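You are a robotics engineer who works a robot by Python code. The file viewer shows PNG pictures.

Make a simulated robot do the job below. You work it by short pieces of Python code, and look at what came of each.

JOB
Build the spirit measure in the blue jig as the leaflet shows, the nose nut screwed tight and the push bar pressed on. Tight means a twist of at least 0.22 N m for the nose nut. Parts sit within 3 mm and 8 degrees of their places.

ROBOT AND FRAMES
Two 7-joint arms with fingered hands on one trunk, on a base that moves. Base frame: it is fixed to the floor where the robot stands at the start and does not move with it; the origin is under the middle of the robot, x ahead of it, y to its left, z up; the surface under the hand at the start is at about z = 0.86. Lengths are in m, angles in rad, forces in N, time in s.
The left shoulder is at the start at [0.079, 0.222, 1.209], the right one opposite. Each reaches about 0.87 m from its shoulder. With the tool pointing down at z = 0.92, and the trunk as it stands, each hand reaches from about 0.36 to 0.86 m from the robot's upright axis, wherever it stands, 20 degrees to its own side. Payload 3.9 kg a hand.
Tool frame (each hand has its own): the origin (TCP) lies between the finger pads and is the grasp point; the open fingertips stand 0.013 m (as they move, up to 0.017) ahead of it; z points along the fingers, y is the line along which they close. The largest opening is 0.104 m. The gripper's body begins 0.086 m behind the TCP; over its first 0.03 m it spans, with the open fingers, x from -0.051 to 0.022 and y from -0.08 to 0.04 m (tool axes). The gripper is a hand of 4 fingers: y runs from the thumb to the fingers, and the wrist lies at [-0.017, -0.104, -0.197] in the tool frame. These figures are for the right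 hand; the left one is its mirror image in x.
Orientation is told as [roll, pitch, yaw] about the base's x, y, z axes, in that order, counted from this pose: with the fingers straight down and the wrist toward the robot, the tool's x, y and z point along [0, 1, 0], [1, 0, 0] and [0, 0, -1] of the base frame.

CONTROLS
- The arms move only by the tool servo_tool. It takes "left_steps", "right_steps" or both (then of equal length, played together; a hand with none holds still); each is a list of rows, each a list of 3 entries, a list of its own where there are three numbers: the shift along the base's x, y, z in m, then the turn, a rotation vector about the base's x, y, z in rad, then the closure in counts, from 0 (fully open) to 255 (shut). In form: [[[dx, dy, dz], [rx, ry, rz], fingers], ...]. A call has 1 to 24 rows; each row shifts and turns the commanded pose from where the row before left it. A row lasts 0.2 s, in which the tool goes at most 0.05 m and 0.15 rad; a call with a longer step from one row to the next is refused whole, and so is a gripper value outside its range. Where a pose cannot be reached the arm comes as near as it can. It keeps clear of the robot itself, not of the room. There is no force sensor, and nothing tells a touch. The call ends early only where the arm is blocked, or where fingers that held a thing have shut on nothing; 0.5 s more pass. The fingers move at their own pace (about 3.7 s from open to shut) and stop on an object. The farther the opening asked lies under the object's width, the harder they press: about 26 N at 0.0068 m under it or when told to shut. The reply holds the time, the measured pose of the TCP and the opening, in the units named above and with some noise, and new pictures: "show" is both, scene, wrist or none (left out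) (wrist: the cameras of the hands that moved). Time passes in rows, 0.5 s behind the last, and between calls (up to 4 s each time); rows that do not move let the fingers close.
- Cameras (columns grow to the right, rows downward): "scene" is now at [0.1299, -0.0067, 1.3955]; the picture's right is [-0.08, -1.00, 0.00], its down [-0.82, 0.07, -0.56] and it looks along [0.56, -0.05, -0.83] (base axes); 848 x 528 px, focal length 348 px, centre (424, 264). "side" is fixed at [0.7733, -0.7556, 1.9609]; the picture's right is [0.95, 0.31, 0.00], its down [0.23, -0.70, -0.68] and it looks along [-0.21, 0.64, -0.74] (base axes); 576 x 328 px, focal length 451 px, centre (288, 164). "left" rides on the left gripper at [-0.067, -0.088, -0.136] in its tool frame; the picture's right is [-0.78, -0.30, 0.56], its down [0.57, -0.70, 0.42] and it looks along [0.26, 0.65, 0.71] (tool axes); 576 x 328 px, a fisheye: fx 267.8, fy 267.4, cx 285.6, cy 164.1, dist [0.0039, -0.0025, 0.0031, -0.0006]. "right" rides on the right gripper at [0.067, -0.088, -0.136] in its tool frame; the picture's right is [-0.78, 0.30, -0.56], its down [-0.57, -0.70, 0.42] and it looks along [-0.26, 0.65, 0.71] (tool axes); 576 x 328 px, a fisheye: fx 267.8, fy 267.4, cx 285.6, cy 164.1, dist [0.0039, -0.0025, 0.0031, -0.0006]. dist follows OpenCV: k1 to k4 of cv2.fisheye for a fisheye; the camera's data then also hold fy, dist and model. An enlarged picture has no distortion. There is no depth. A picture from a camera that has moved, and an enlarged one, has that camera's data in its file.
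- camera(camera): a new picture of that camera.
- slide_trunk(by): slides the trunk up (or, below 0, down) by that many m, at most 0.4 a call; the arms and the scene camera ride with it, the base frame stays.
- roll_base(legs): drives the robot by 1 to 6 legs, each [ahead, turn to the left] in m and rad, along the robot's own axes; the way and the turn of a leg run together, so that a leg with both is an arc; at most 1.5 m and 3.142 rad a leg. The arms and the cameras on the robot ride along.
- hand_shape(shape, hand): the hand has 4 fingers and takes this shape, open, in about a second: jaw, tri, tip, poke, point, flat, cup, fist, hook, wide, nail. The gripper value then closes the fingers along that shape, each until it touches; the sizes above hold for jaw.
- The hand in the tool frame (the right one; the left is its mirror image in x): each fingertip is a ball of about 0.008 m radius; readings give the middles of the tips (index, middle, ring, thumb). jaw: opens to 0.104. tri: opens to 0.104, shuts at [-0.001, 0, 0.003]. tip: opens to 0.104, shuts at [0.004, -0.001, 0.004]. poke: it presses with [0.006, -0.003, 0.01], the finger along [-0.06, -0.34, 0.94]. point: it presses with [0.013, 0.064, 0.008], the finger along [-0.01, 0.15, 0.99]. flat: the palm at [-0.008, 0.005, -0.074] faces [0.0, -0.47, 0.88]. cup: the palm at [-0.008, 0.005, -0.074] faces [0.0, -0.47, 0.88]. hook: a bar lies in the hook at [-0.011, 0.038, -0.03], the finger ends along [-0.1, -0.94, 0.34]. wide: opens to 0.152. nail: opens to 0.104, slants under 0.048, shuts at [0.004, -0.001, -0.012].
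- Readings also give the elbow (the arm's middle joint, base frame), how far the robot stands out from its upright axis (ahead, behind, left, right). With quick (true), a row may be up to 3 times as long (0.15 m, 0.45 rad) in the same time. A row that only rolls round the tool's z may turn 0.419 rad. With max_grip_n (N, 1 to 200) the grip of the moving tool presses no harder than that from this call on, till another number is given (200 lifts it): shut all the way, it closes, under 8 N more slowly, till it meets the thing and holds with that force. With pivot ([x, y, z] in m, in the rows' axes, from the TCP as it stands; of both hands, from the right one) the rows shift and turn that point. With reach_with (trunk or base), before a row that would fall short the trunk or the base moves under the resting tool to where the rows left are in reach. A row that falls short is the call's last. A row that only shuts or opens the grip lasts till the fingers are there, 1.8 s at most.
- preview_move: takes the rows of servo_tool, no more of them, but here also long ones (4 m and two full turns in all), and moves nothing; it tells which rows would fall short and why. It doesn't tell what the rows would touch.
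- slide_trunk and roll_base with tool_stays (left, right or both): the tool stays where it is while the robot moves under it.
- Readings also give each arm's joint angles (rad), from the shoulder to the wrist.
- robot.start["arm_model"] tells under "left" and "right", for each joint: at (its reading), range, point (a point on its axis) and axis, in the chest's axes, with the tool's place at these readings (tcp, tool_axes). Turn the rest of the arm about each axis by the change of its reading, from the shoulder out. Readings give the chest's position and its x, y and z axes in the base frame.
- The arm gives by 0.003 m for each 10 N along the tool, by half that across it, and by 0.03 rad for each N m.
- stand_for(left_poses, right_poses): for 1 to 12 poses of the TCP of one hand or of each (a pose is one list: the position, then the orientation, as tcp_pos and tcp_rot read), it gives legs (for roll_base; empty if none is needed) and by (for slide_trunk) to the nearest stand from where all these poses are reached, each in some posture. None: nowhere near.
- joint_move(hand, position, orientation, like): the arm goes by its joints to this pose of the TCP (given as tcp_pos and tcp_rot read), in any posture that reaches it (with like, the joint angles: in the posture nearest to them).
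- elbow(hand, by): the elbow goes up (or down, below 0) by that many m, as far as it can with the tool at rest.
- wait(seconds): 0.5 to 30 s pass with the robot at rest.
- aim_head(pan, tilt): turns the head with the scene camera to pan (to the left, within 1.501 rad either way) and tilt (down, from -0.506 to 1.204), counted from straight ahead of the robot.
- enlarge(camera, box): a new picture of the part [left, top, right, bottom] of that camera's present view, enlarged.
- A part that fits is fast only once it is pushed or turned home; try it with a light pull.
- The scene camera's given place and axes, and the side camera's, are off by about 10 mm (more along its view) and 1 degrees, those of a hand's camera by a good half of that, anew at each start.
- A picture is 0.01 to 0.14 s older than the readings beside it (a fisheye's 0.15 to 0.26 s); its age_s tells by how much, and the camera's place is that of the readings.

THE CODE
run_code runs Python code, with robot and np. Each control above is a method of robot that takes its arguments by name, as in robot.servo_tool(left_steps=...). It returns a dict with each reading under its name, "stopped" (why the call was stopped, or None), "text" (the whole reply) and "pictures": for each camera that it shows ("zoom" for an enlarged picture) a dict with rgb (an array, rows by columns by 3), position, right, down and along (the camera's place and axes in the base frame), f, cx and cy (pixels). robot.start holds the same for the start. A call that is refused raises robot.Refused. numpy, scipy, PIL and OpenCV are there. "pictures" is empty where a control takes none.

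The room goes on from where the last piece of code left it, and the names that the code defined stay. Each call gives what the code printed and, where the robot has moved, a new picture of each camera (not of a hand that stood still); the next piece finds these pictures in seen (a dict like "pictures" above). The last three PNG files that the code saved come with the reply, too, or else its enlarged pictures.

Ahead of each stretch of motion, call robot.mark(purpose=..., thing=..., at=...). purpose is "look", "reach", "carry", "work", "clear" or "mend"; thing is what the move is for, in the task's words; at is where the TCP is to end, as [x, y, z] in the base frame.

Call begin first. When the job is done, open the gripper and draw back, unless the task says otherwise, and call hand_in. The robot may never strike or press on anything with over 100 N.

Request:
begin()

```text
The code runs in /workdir/runs/start0.
time: 0.0
left_tcp_pos: [0.518, 0.3159, 1.1723]
left_tcp_rot: [0.0, 0.0, 0.002]
left_grip_width: 0.1037
left_shape: jaw
left_fingertips: [[-0.0119, 0.059, 0.0025], [0.0115, 0.0599, 0.0039], [0.0356, 0.0595, -0.0005], [0.0006, -0.0595, 0.0011]]
left_joint angles: [0.457, 1.395, 0.049, 2.224, 1.293, -1.583, 0.756]
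left_elbow: [0.1653, 0.4983, 1.1853]
right_tcp_pos: [0.5673, -0.213, 1.1217]
right_tcp_rot: [-0.001, 0.0, 0.0]
right_grip_width: 0.1036
right_shape: jaw
right_fingertips: [[0.0111, 0.0585, 0.0035], [-0.011, 0.0596, 0.0036], [-0.0347, 0.0592, -0.0001], [-0.0004, -0.06, 0.0004]]
right_joint angles: [0.862, 1.183, -0.356, 1.847, -2.028, 1.557, -2.512]
right_elbow: [0.2468, -0.4581, 1.1787]
trunk travel left (down, up): [-0.66, 0.28]
robot x, y, heading: [0.0027, -0.003, -0.0]
stands out: [0.645, 0.235, 0.575, 0.537]
chest position: [0.0014, 0.0, 1.2065]
chest axes: [[1.0, 0.0, -0.0003], [0.0, 1.0, 0.0], [0.0003, 0.0, 1.0]]
head pan, tilt: [-0.08, 0.972]
at 0 s; pictures: scene, right, left, side
```

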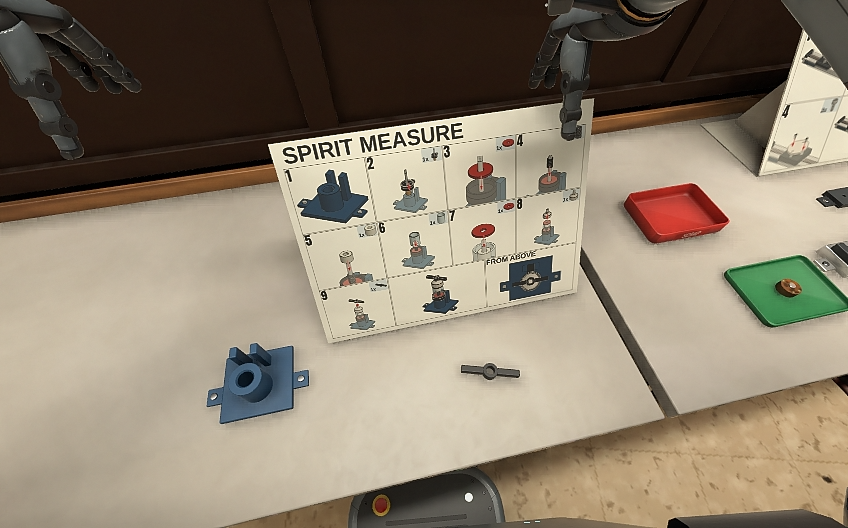

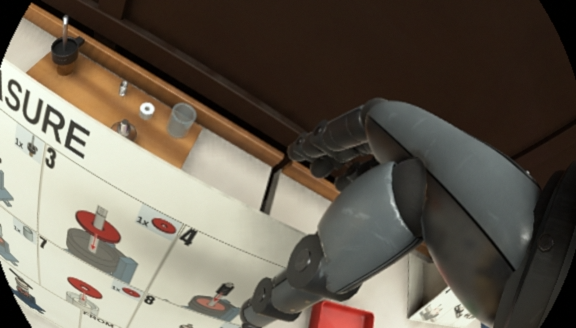

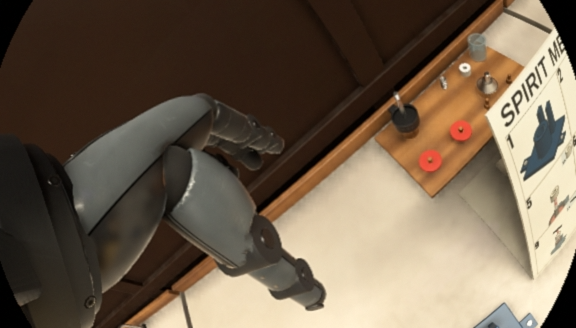

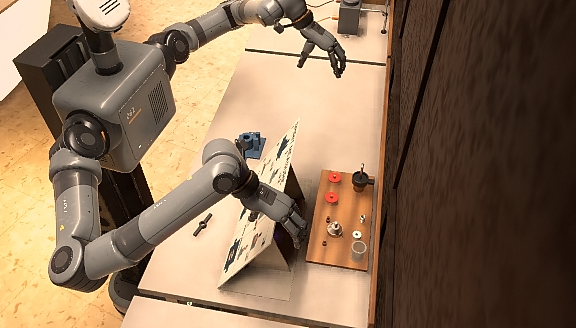

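```python
from PIL import Image
import cv2, json
print(robot.start.keys())
print(robot.start['arm_model'])
for k,v in robot.start['pictures'].items():
    print(k,{a:b for a,b in v.items() if a!='rgb'})
def enl(cam,box,name):
    r=robot.enlarge(camera=cam,box=box)
    p=r['pictures']['zoom']
    Image.fromarray(p['rgb']).save(name)
    return p
p=enl('scene',[270,130,440,270],'a.png')
print({a:b for a,b in p.items() if a!='rgb'},p['rgb'].shape)
p=enl('scene',[430,120,600,260],'b.png')
p=enl('scene',[300,210,590,345],'c.png')
```

```text
dict_keys(['stopped', 'text', 'time', 'left_tcp_pos', 'left_tcp_rot', 'left_grip_width', 'left_shape', 'left_fingertips', 'left_joint angles', 'left_elbow', 'right_tcp_pos', 'right_tcp_rot', 'right_grip_width', 'right_shape', 'right_fingertips', 'right_joint angles', 'right_elbow', 'trunk travel left (down, up)', 'robot x, y, heading', 'stands out', 'chest position', 'chest axes', 'head pan, tilt', 'pictures', 'arm_model'])
{'left': {'at': [0.45763, 1.39452, 0.04852, 2.22337, 1.29277, -1.58389, 0.7552], 'range': [[-1.15192, 2.96706], [-0.40143, 2.56563], [-2.56563, 2.56563], [0.03491, 2.51327], [-2.86234, 2.86234], [-2.00713, 2.00713], [-3.00197, 3.00197]], 'point': [[0.0697, 0.1535, 0.0001], [0.0788, 0.2224, 0.0021], [0.0963, 0.3066, -0.0092], [0.1635, 0.4995, -0.0217], [0.2467, 0.4455, 0.0326], [0.4133, 0.3315, 0.162], [0.4464, 0.3315, 0.1181]], 'axis': [[0.0001, -0.9553, -0.2955], [0.897, -0.1306, 0.4224], [-0.2026, -0.9706, 0.1302], [0.4359, -0.2085, -0.8755], [-0.5736, 0.6852, -0.4488], [-0.5472, -0.7283, -0.4125], [-0.602, 0.0, 0.7985]], 'slides': [False, False, False, False, False, False, False], 'tcp': [0.5178, 0.3147, -0.0345], 'tool_axes': [[-0.0002, 1.0, -0.0001], [1.0, 0.0002, 0.0002], [0.0002, -0.0001, -1.0]]}, 'right': {'at':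 [0.86167, 1.18403, -0.35552, 1.84656, -2.0286, 1.55753, -2.51066], 'range': [[-1.15192, 2.96706], [-0.40143, 2.56563], [-2.56563, 2.56563], [0.03491, 2.51327], [-2.86234, 2.86234], [-2.00713, 2.00713], [-3.00197, 3.00197]], 'point': [[0.0697, -0.1536, 0.0001], [0.0853, -0.221, 0.0069], [0.127, -0.2956, -0.0074], [0.2487, -0.4589, -0.0277], [0.3403, -0.4162, 0.0231], [0.4626, -0.2298, 0.1115], [0.4957, -0.2298, 0.0675]], 'axis': [[-0.0001, -0.9553, 0.2955], [-0.6509, -0.2243, -0.7253], [0.4813, -0.8608, -0.1658], [-0.3239, -0.3503, 0.8789], [0.6527, 0.5897, 0.4756], [-0.4713, 0.8076, -0.3546], [0.6019, 0.0006, -0.7986]], 'slides': [False, False, False, False, False, False, False], 'tcp': [0.567, -0.2129, -0.0851], 'tool_axes': [[-0.0002, 1.0, 0.0005], [1.0, 0.0002, 0.0], [0.0, 0.0005, -1.0]]}}
scene {'position': array([ 0.1299, -0.0067,  1.3955]), 'right': array([-8.040e-02, -9.968e-01,  1.000e-04]), 'down': array([-0.824 ,  0.0665, -0.5626]), 'along': array([ 0.5608, -0.0453, -0.8267]), 'f': 347.8, 'cx': 424.0, 'cy': 264.0, 'age_s': 0.125}
right {'position': array([ 0.4796, -0.1456,  1.2588]), 'right': array([ 0.297 , -0.776 ,  0.5564]), 'down': array([-0.7021, -0.5724, -0.4236]), 'along': array([ 0.6472, -0.2649, -0.7148]), 'f': 267.8, 'cx': 285.6, 'cy': 164.1, 'fy': 267.4, 'dist': array([ 0.0039, -0.0025,  0.0031, -0.0006]), 'model': 'fisheye', 'age_s': 0.219}
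left {'position': array([0.4314, 0.2468, 1.3098]), 'right': array([-0.2961, -0.7762, -0.5568]), 'down': array([-0.7009,  0.5725, -0.4253]), 'along': array([ 0.6488,  0.2643, -0.7136]), 'f': 267.8, 'cx': 285.6, 'cy': 164.1, 'fy': 267.4, 'dist': array([ 0.0039, -0.0025,  0.0031, -0.0006]), 'model': 'fisheye', 'age_s': 0.174}
side {'position': array([ 0.7733, -0.7556,  1.9609]), 'right': array([0.9517, 0.3072, 0.    ]), 'down': array([ 0.2263, -0.7011, -0.6762]), 'along': array([-0.2077,  0.6435, -0.7367]), 'f': 450.6, 'cx': 288.0, 'cy': 164.0, 'age_s': 0.121}
{'position': array([ 0.1299, -0.0067,  1.3955]), 'right': array([-8.040e-02, -9.968e-01,  1.000e-04]), 'down': array([-0.824 ,  0.0665, -0.5626]), 'along': array([ 0.5608, -0.0453, -0.8267]), 'f': 1311.5, 'cx': 684.2, 'cy': 505.4, 'age_s': 0.125} (528, 848, 3)
at 0 s; pictures: a.png, b.png, c.png
```

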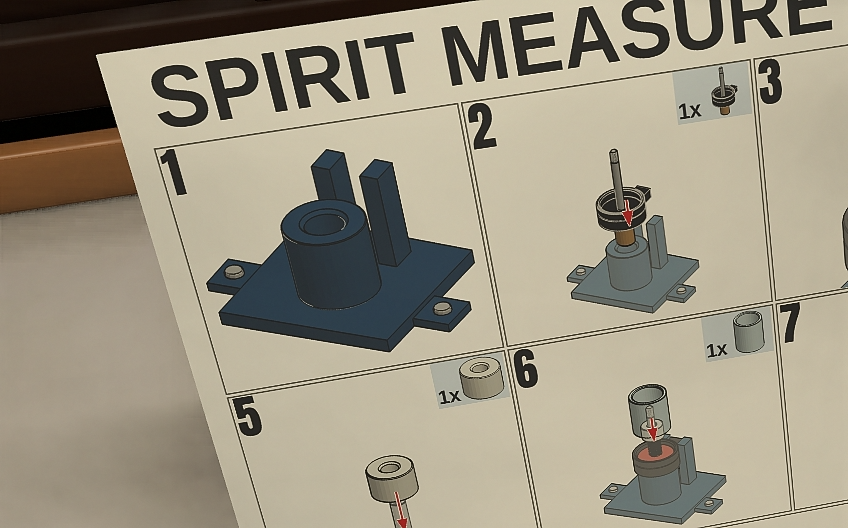

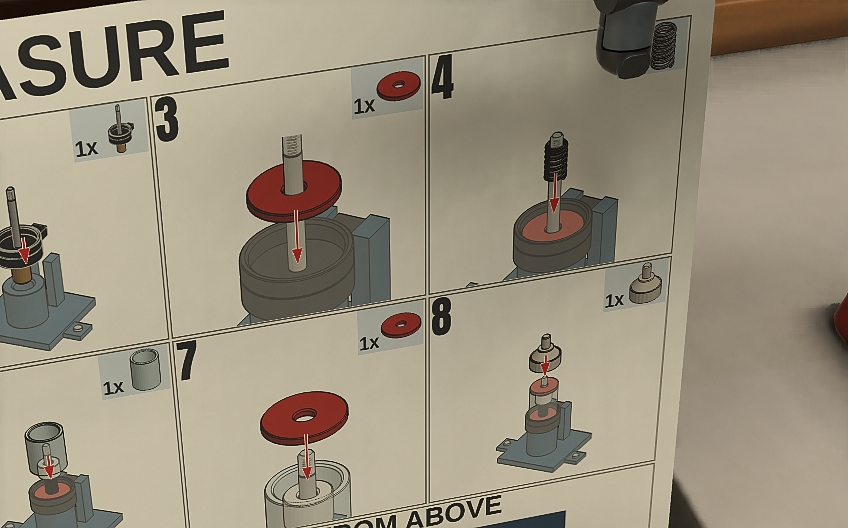

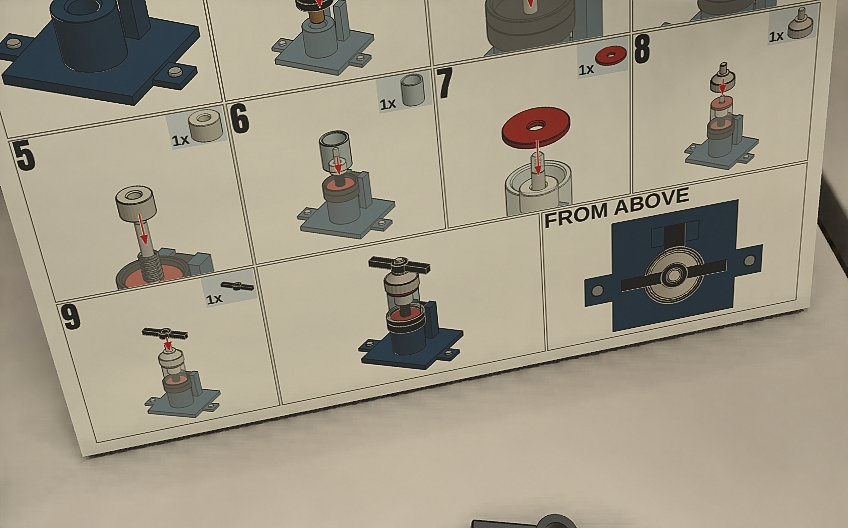

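```python
def multi(cam,boxes,name,cols=2):
    ims=[robot.enlarge(camera=cam,box=b)['pictures']['zoom'] for b in boxes]
    arr=[i['rgb'] for i in ims]
    while len(arr)%cols: arr.append(np.zeros_like(arr[0]))
    rows=[np.hstack(arr[i:i+cols]) for i in range(0,len(arr),cols)]
    Image.fromarray(np.vstack(rows)).save(name)
    return ims
def bx(cx,cy,w,asp=528/848): return [cx-w/2,cy-w*asp/2,cx+w/2,cy+w*asp/2]
multi('scene',[bx(411,185,110),bx(550,165,100),bx(350,258,100),bx(420,243,100)],'a.png')
multi('scene',[bx(485,235,100),bx(550,218,100),bx(362,307,100),bx(440,293,85)],'b.png')
multi('scene',[bx(530,278,90),bx(258,380,140),bx(490,371,85),bx(431,155,30)],'c.png')
```

```text
at 0 s; pictures: a.png, b.png, c.png
```

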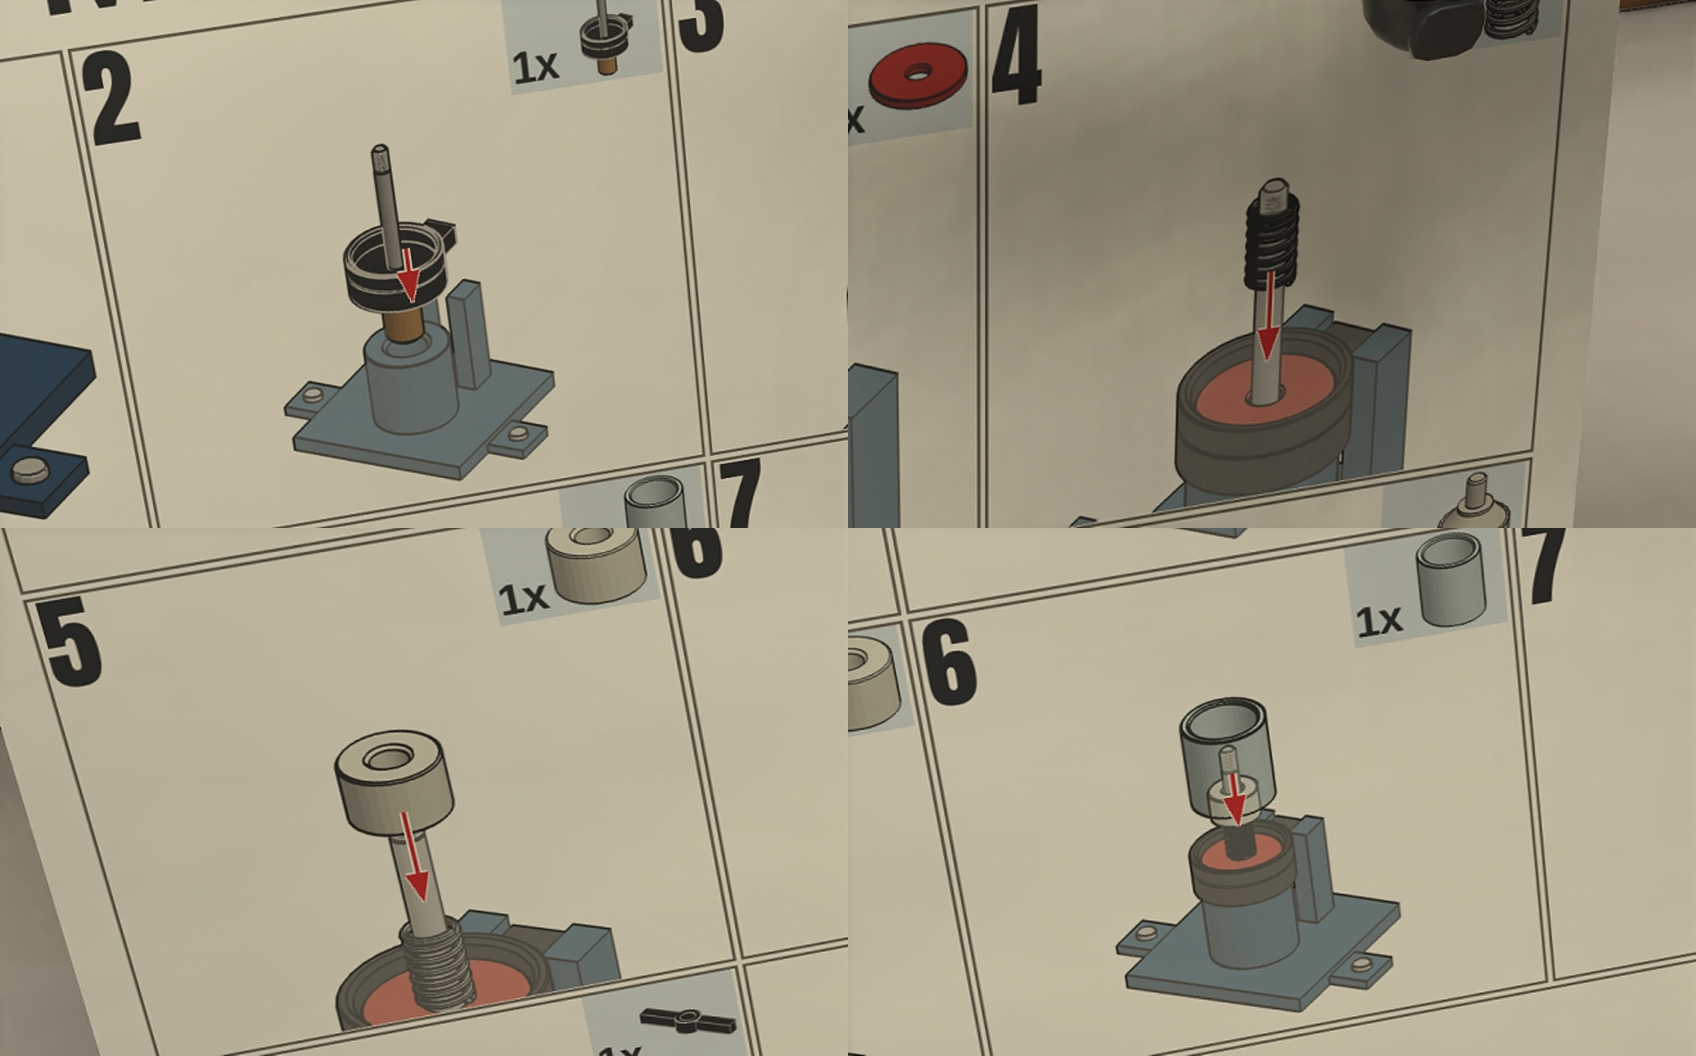

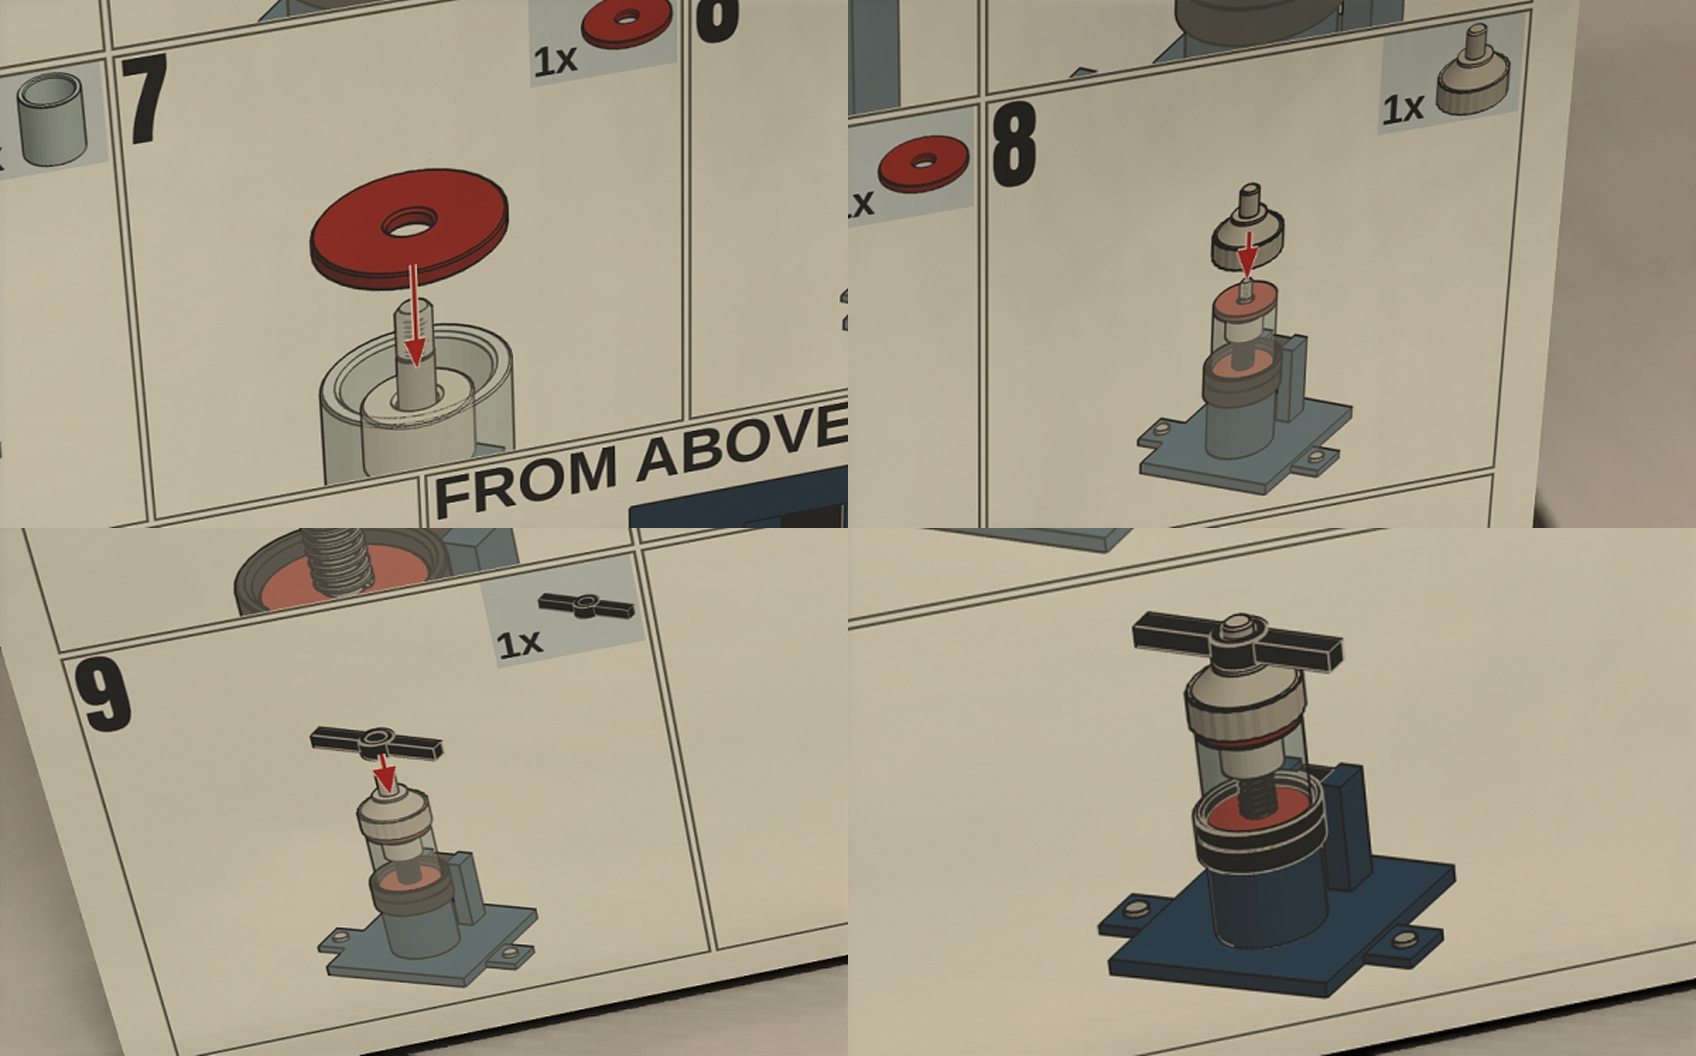

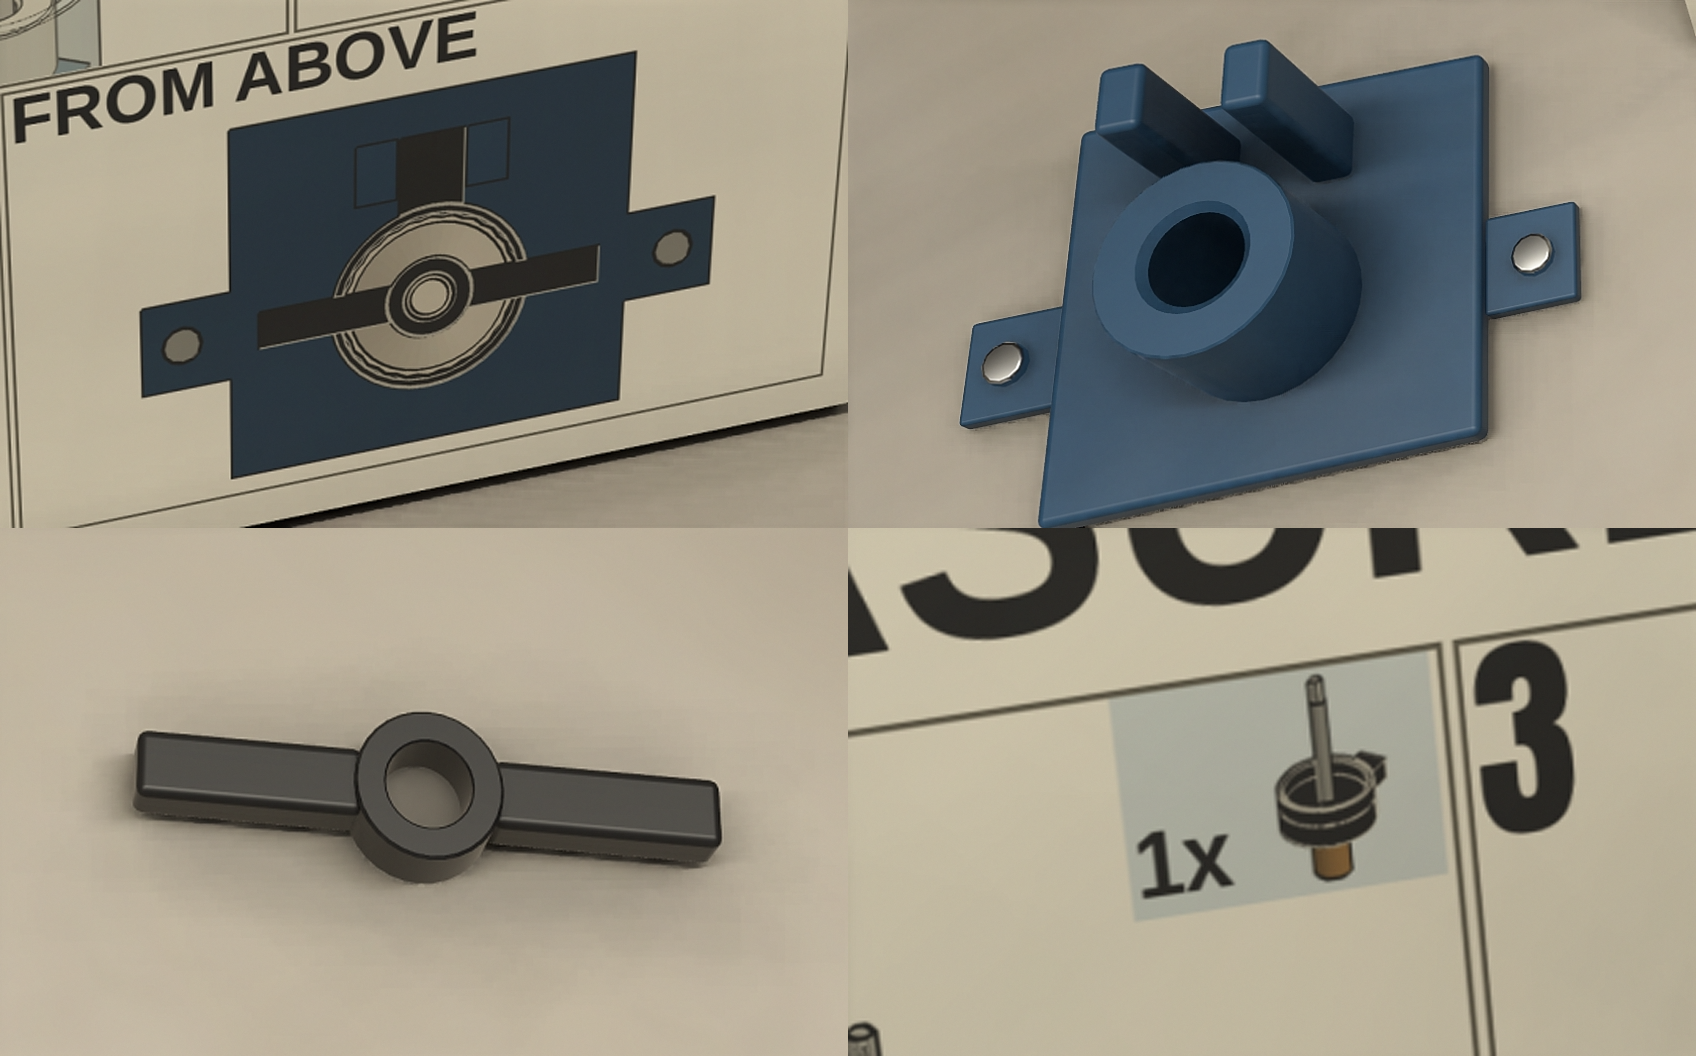

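```python
A=328/576
ps=multi('side',[bx(348,188,96,A),bx(344,236,96,A),bx(250,146,96,A),bx(202,224,96,A)],'a.png')
pl=multi('left',[bx(420,135,140,A),bx(475,70,140,A),bx(404,115,96,A),bx(492,90,80,A)],'b.png')
pr=multi('right',[bx(70,45,120,A),bx(150,110,120,A)],'c.png')
```

```text
at 0 s; pictures: a.png, b.png, c.png
```

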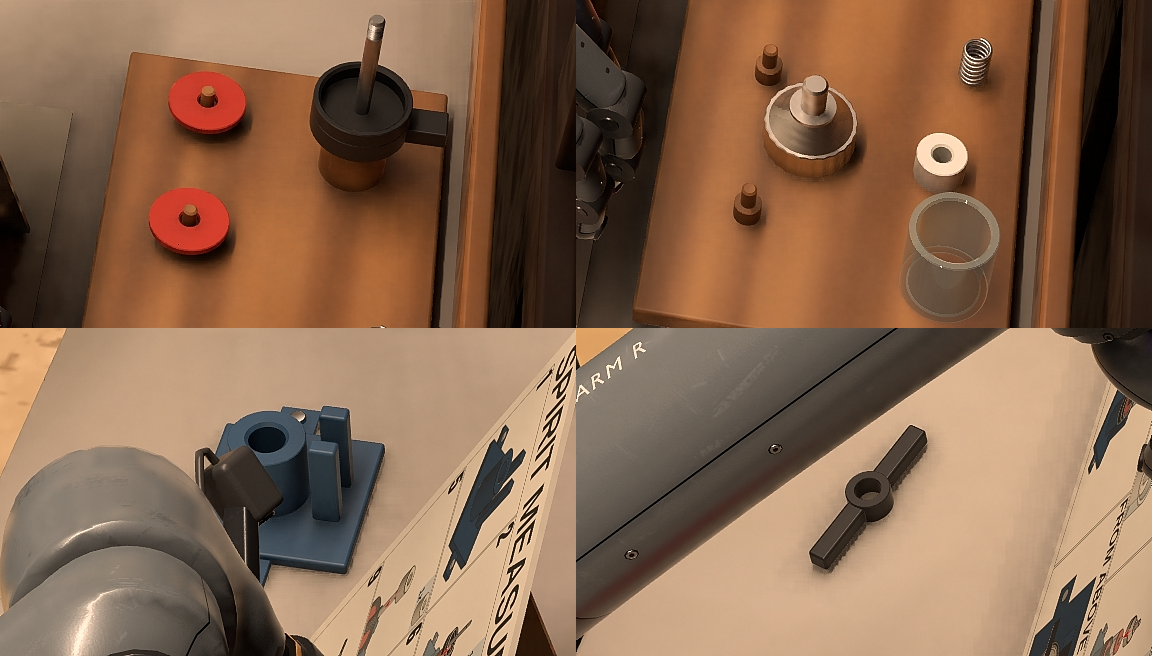

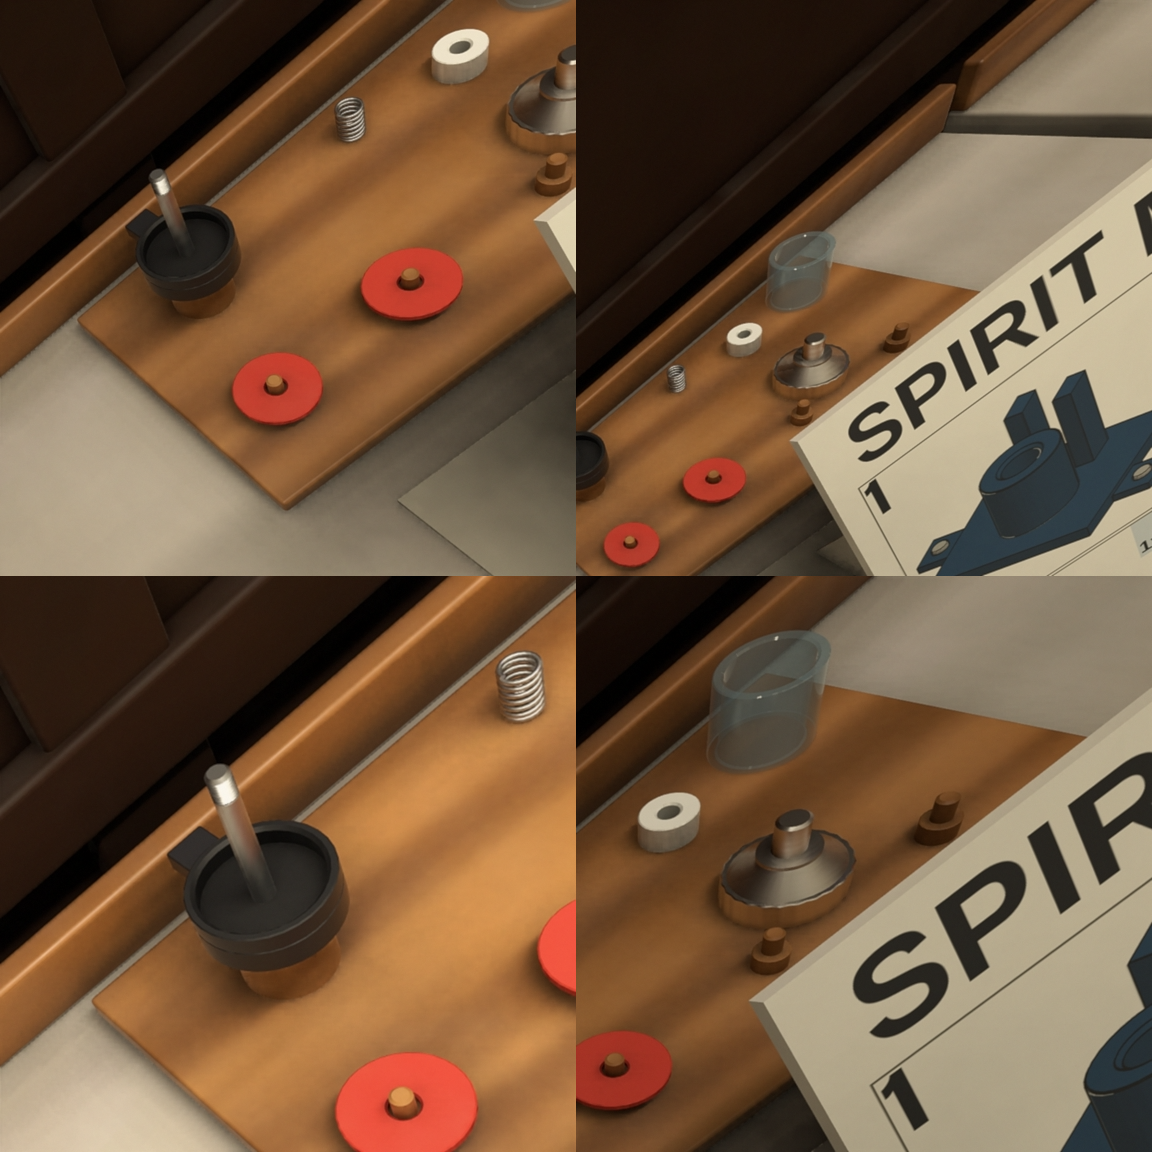

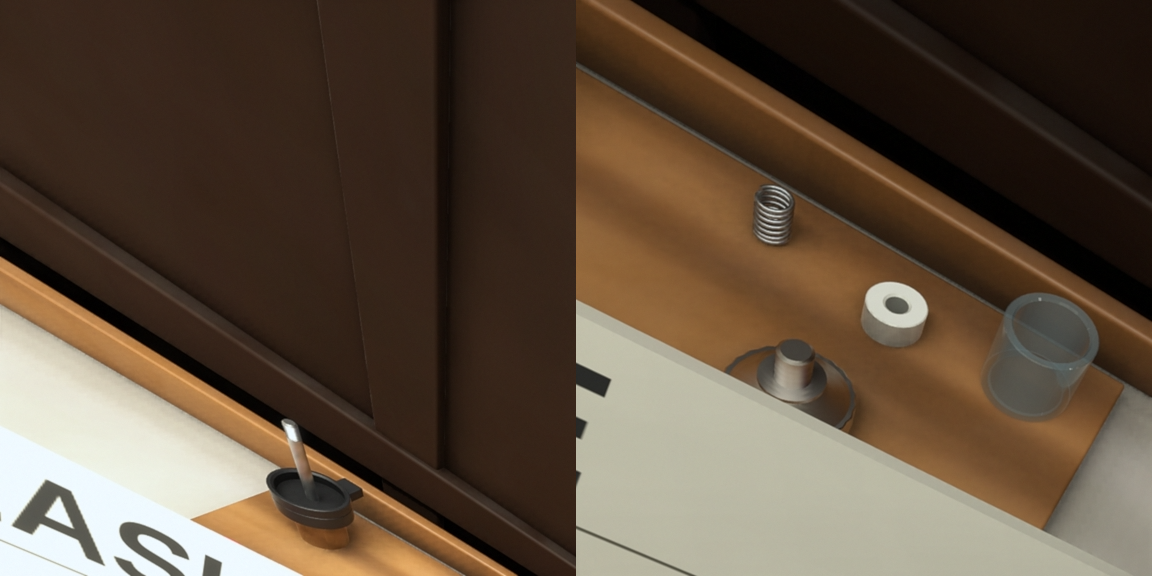

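```python
np.set_printoptions(precision=4,suppress=True,linewidth=160)
from scipy.spatial.transform import Rotation as Rot
def camR(p): 
    M=np.array([p['right'],p['down'],p['along']]).T
    U,S,Vt=np.linalg.svd(M); return U@Vt
def cray(p,u,v):
    if p.get('model')=='fisheye':
        x=(u-p['cx'])/p['f']; y=(v-p['cy'])/p['fy']; td=np.hypot(x,y); t=td; k=p['dist']
        for i in range(10): t=td/(1+k[0]*t**2+k[1]*t**4+k[2]*t**6+k[3]*t**8)
        d=np.array([x/td*np.sin(t),y/td*np.sin(t),np.cos(t)])
    else:
        d=np.array([(u-p['cx'])/p['f'],(v-p['cy'])/p.get('fy',p['f']),1.]); d/=np.linalg.norm(d)
    return d
def ray(p,u,v): return np.array(p['position']),camR(p)@cray(p,u,v)
def proj(p,P):
    P=np.atleast_2d(P); c=(P-p['position'])@camR(p)
    if p.get('model')=='fisheye':
        r=np.hypot(c[:,0],c[:,1]); t=np.arctan2(r,c[:,2]); k=p['dist']; td=t*(1+k[0]*t**2+k[1]*t**4+k[2]*t**6+k[3]*t**8)
        o=np.c_[p['cx']+p['f']*td*c[:,0]/r,p['cy']+p['fy']*td*c[:,1]/r]
    else: o=np.c_[p['cx']+p['f']*c[:,0]/c[:,2],p['cy']+p.get('fy',p['f'])*c[:,1]/c[:,2]]
    return o[0] if len(o)==1 else o
def onz(p,u,v,z):
    o,d=ray(p,u,v); return o+d*(z-o[2])/d[2]
def tri(obs):
    Aa=np.zeros((3,3));b=np.zeros(3);rs=[]
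    for p,u,v in obs:
        o,d=ray(p,u,v);M=np.eye(3)-np.outer(d,d);Aa+=M;b+=M@o;rs.append((o,M))
    P=np.linalg.solve(Aa,b); return P,np.array([np.linalg.norm(M@(P-o)) for o,M in rs])
S0=robot.start['pictures']
for q in ps+pl+pr: print({a:b for a,b in q.items() if a!='rgb'},q['rgb'].shape)
print('stem top',tri([(ps[0],377,20),(pl[2],218,771-576),(pr[0],288,423)]))
print('peg1',tri([(ps[0],208,91),(pl[0],274,381)]))
print('peg2',tri([(ps[0],190,210),(pl[0],411,274)]))
print('spring top',tri([(ps[1],977-576,49),(pl[0],349,106),(pr[1],774-576,198)]))
print('white top',tri([(ps[1],941-576,154),(pl[0],460,46),(pr[1],896-576,304)]))
print('glass top',tri([(ps[1],954-576,231),(pl[3],772-576,665-576),(pr[1],1051-576,330)]))
print('nut top',tri([(ps[1],816-576,85),(pl[3],794-576,819-576),(pr[1],796-576,350)]))
print('bar',tri([(ps[3],868-576,490-328),(S0['scene'],490.5,370.3)]))
print('jig hole',tri([(ps[2],267,437-328),(S0['scene'],245.2,378.6)]))
print('leaflet TL',tri([(S0['side'],299,118),(S0['scene'],268,144),(pl[3],758-576,1001-576)]))
print('leaflet TR',tri([(S0['side'],275,236),(S0['scene'],594,98)]))
print('leaflet BL',onz(S0['scene'],329,343,.86),'BR',onz(S0['scene'],577,293,.86))
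print('board corner',tri([(ps[0],131,52),(pl[0],286,503)]), tri([(ps[0],447,93),(pl[0],80,320)]))
print('table edge',onz(S0['scene'],210,527,.86),onz(S0['scene'],664,417,.86))
```

```text
{'position': array([ 0.7733, -0.7556,  1.9609]), 'right': array([0.9517, 0.3072, 0.    ]), 'down': array([ 0.2263, -0.7011, -0.6762]), 'along': array([-0.2077,  0.6435, -0.7367]), 'f': 2703.5, 'cx': -72.0, 'cy': 20.0, 'age_s': 0.121} (328, 576, 3)
{'position': array([ 0.7733, -0.7556,  1.9609]), 'right': array([0.9517, 0.3072, 0.    ]), 'down': array([ 0.2263, -0.7011, -0.6762]), 'along': array([-0.2077,  0.6435, -0.7367]), 'f': 2703.5, 'cx': -48.0, 'cy': -268.0, 'age_s': 0.121} (328, 576, 3)
{'position': array([ 0.7733, -0.7556,  1.9609]), 'right': array([0.9517, 0.3072, 0.    ]), 'down': array([ 0.2263, -0.7011, -0.6762]), 'along': array([-0.2077,  0.6435, -0.7367]), 'f': 2703.5, 'cx': 516.0, 'cy': 272.0, 'age_s': 0.121} (328, 576, 3)
{'position': array([ 0.7733, -0.7556,  1.9609]), 'right': array([0.9517, 0.3072, 0.    ]), 'down': array([ 0.2263, -0.7011, -0.6762]), 'along': array([-0.2077,  0.6435, -0.7367]), 'f': 2703.5, 'cx': 804.0, 'cy': -196.0, 'age_s': 0.121} (328, 576, 3)
{'position': array([0.4314, 0.2468, 1.3098]), 'right': array([-0.2961, -0.7762, -0.5568]), 'down': array([-0.7009,  0.5725, -0.4253]), 'along': array([ 0.6488,  0.2643, -0.7136]), 'f': 781.0, 'cx': -191.8, 'cy': 397.8, 'age_s': 0.174} (576, 576, 3)
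{'position': array([0.4314, 0.2468, 1.3098]), 'right': array([-0.2961, -0.7762, -0.5568]), 'down': array([-0.7009,  0.5725, -0.4253]), 'along': array([ 0.6488,  0.2643, -0.7136]), 'f': 481.0, 'cx': -233.4, 'cy': 550.1, 'age_s': 0.174} (576, 576, 3)
{'position': array([0.4314, 0.2468, 1.3098]), 'right': array([-0.2961, -0.7762, -0.5568]), 'down': array([-0.7009,  0.5725, -0.4253]), 'along': array([ 0.6488,  0.2643, -0.7136]), 'f': 1226.9, 'cx': -330.9, 'cy': 547.3, 'age_s': 0.174} (576, 576, 3)
{'position': array([0.4314, 0.2468, 1.3098]), 'right': array([-0.2961, -0.7762, -0.5568]), 'down': array([-0.7009,  0.5725, -0.4253]), 'along': array([ 0.6488,  0.2643, -0.7136]), 'f': 850.6, 'cx': -617.2, 'cy': 618.1, 'age_s': 0.174} (576, 576, 3)
{'position': array([ 0.4796, -0.1456,  1.2588]), 'right': array([ 0.297 , -0.776 ,  0.5564]), 'down': array([-0.7021, -0.5724, -0.4236]), 'along': array([ 0.6472, -0.2649, -0.7148]), 'f': 325.1, 'cx': 697.1, 'cy': 697.1, 'age_s': 0.219} (576, 576, 3)
{'position': array([ 0.4796, -0.1456,  1.2588]), 'right': array([ 0.297 , -0.776 ,  0.5564]), 'down': array([-0.7021, -0.5724, -0.4236]), 'along': array([ 0.6472, -0.2649, -0.7148]), 'f': 889.9, 'cx': 834.2, 'cy': 510.7, 'age_s': 0.219} (576, 576, 3)
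stem top (array([0.7035, 0.1562, 0.9913]), array([0.0048, 0.0031, 0.0045]))
peg1 (array([0.6261, 0.1648, 0.9014]), array([0.0028, 0.0028]))
peg2 (array([0.6363, 0.0861, 0.9008]), array([0.0029, 0.0029]))
spring top (array([0.7389, 0.0377, 0.8999]), array([0.005 , 0.0029, 0.0045]))
white top (array([ 0.7347, -0.0214,  0.8922]), array([0.005 , 0.0028, 0.0046]))
glass top (array([ 0.7495, -0.0801,  0.9212]), array([0.0053, 0.003 , 0.0039]))
nut top (array([ 0.6723, -0.0217,  0.9218]), array([0.0048, 0.0024, 0.0045]))
bar (array([ 0.2928, -0.1131,  0.8698]), array([0.011, 0.011]))
jig hole (array([0.2981, 0.2428, 0.8945]), array([0.0075, 0.0075]))
leaflet TL (array([0.5133, 0.1533, 1.1236]), array([0.002 , 0.0047, 0.0049]))
leaflet TR (array([ 0.5705, -0.2607,  1.1376]), array([0.016, 0.016]))
leaflet BL [0.3518 0.1291 0.86  ] BR [ 0.4099 -0.2999  0.86  ]
board corner (array([0.5776, 0.1965, 0.8818]), array([0.0026, 0.0026])) (array([0.7427, 0.2181, 0.88  ]), array([0.0051, 0.0051]))
table edge [0.1244 0.2577 0.86  ] [ 0.2011 -0.3576  0.86  ]
at 0 s; pictures: none, as the robot has not moved
```

```python
q1=multi('side',[bx(130,110,280,A),bx(140,250,280,A),bx(290,50,200,A),bx(300,230,240,A)],'a.png')
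q2=multi('scene',[bx(100,85,280),bx(600,85,280),bx(430,470,200),bx(720,440,280)],'b.png')
q3=multi('left',[[170,80,400,320],[100,0,428,328]],'c.png')
r=robot.preview_move(left_steps=[[[0.15,-0.1,-0.1],[0,0,-0.8],0]])
print(r)
r=robot.stand_for(left_poses=[[0.75,-0.08,0.91,0,0,-1.2],[0.298,0.243,0.95,0,0,-1.2]])
print(r)
```

```text
Traceback (most recent call last):
  File "code5", line 2, in <module>
    q1=multi('side',[bx(130,110,280,A),bx(140,250,280,A),bx(290,50,200,A),bx(300,230,240,A)],'a.png')
  File "code2", line 3, in multi
    ims=[robot.enlarge(camera=cam,box=b)['pictures']['zoom'] for b in boxes]
         ~~~~~~~~~~~~~^^^^^^^^^^^^^^^^^^
Refused: -10.0 is not a number from 0 to 576
at 0 s; pictures: none, as the robot has not moved
```

```python
SZ={'scene':(848,528),'side':(576,328),'left':(576,328),'right':(576,328)}
def clipbox(cam,b):
    W,H=SZ[cam]; b=[float(x) for x in b]
    w=min(b[2]-b[0],W);h=min(b[3]-b[1],H)
    x=min(max(b[0],0),W-w);y=min(max(b[1],0),H-h)
    return [x,y,x+w,y+h]
def zoom(cam,b):
    p=robot.enlarge(camera=cam,box=clipbox(cam,b))['pictures']['zoom']; p['cam']=cam; return p
def sheet(arr,name,cols=2):
    arr=[a['rgb'] if isinstance(a,dict) else a for a in arr]
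    h=max(a.shape[0] for a in arr);w=max(a.shape[1] for a in arr)
    arr=[np.pad(a,((0,h-a.shape[0]),(0,w-a.shape[1]),(0,0))) for a in arr]
    cols=min(cols,len(arr))
    while len(arr)%cols: arr.append(np.zeros_like(arr[0]))
    Image.fromarray(np.vstack([np.hstack(arr[i:i+cols]) for i in range(0,len(arr),cols)])).save(name)
def multi(cam,boxes,name,cols=2):
    ims=[zoom(cam,b) for b in boxes]; sheet(ims,name,cols); return ims
q1=multi('side',[bx(130,110,280,A),bx(140,250,280,A),bx(290,50,200,A),bx(300,230,240,A)],'a.png')
q2=multi('scene',[bx(100,85,280),bx(600,85,280),bx(430,470,200),bx(720,440,280)],'b.png')
q3=multi('left',[[170,80,400,320],[100,0,428,328]],'c.png')
r=robot.preview_move(left_steps=[[[0.15,-0.1,-0.1],[0,0,-0.8],0]])
print(r)
r=robot.stand_for(left_poses=[[0.75,-0.08,0.91,0,0,-1.2],[0.298,0.243,0.95,0,0,-1.2]])
print(r)
print(robot.camera(camera='left').keys())
```

```text
{'stopped': None, 'text': 'every row is in reach\nleft fingertips at the last pose, as now bent (base frame): [[0.701, 0.164, 1.069], [0.718, 0.179, 1.068], [0.735, 0.196, 1.072], [0.626, 0.258, 1.072]]', 'every row is in reach': '', 'left fingertips at the last pose, as now bent (base frame)': [[0.701, 0.164, 1.069], [0.718, 0.179, 1.068], [0.735, 0.196, 1.072], [0.626, 0.258, 1.072]], 'pictures': {}}
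{'stopped': None, 'text': 'legs: [[0.0, -0.785], [0.1061, 0.0], [0.0, 0.262]]\nby: 0.0', 'legs': [[0.0, -0.785], [0.1061, 0.0], [0.0, 0.262]], 'by': 0.0, 'pictures': {}}
dict_keys(['stopped', 'text', 'taken', 'pictures'])
at 0 s; pictures: scene, side, a.png, b.png, c.png
```

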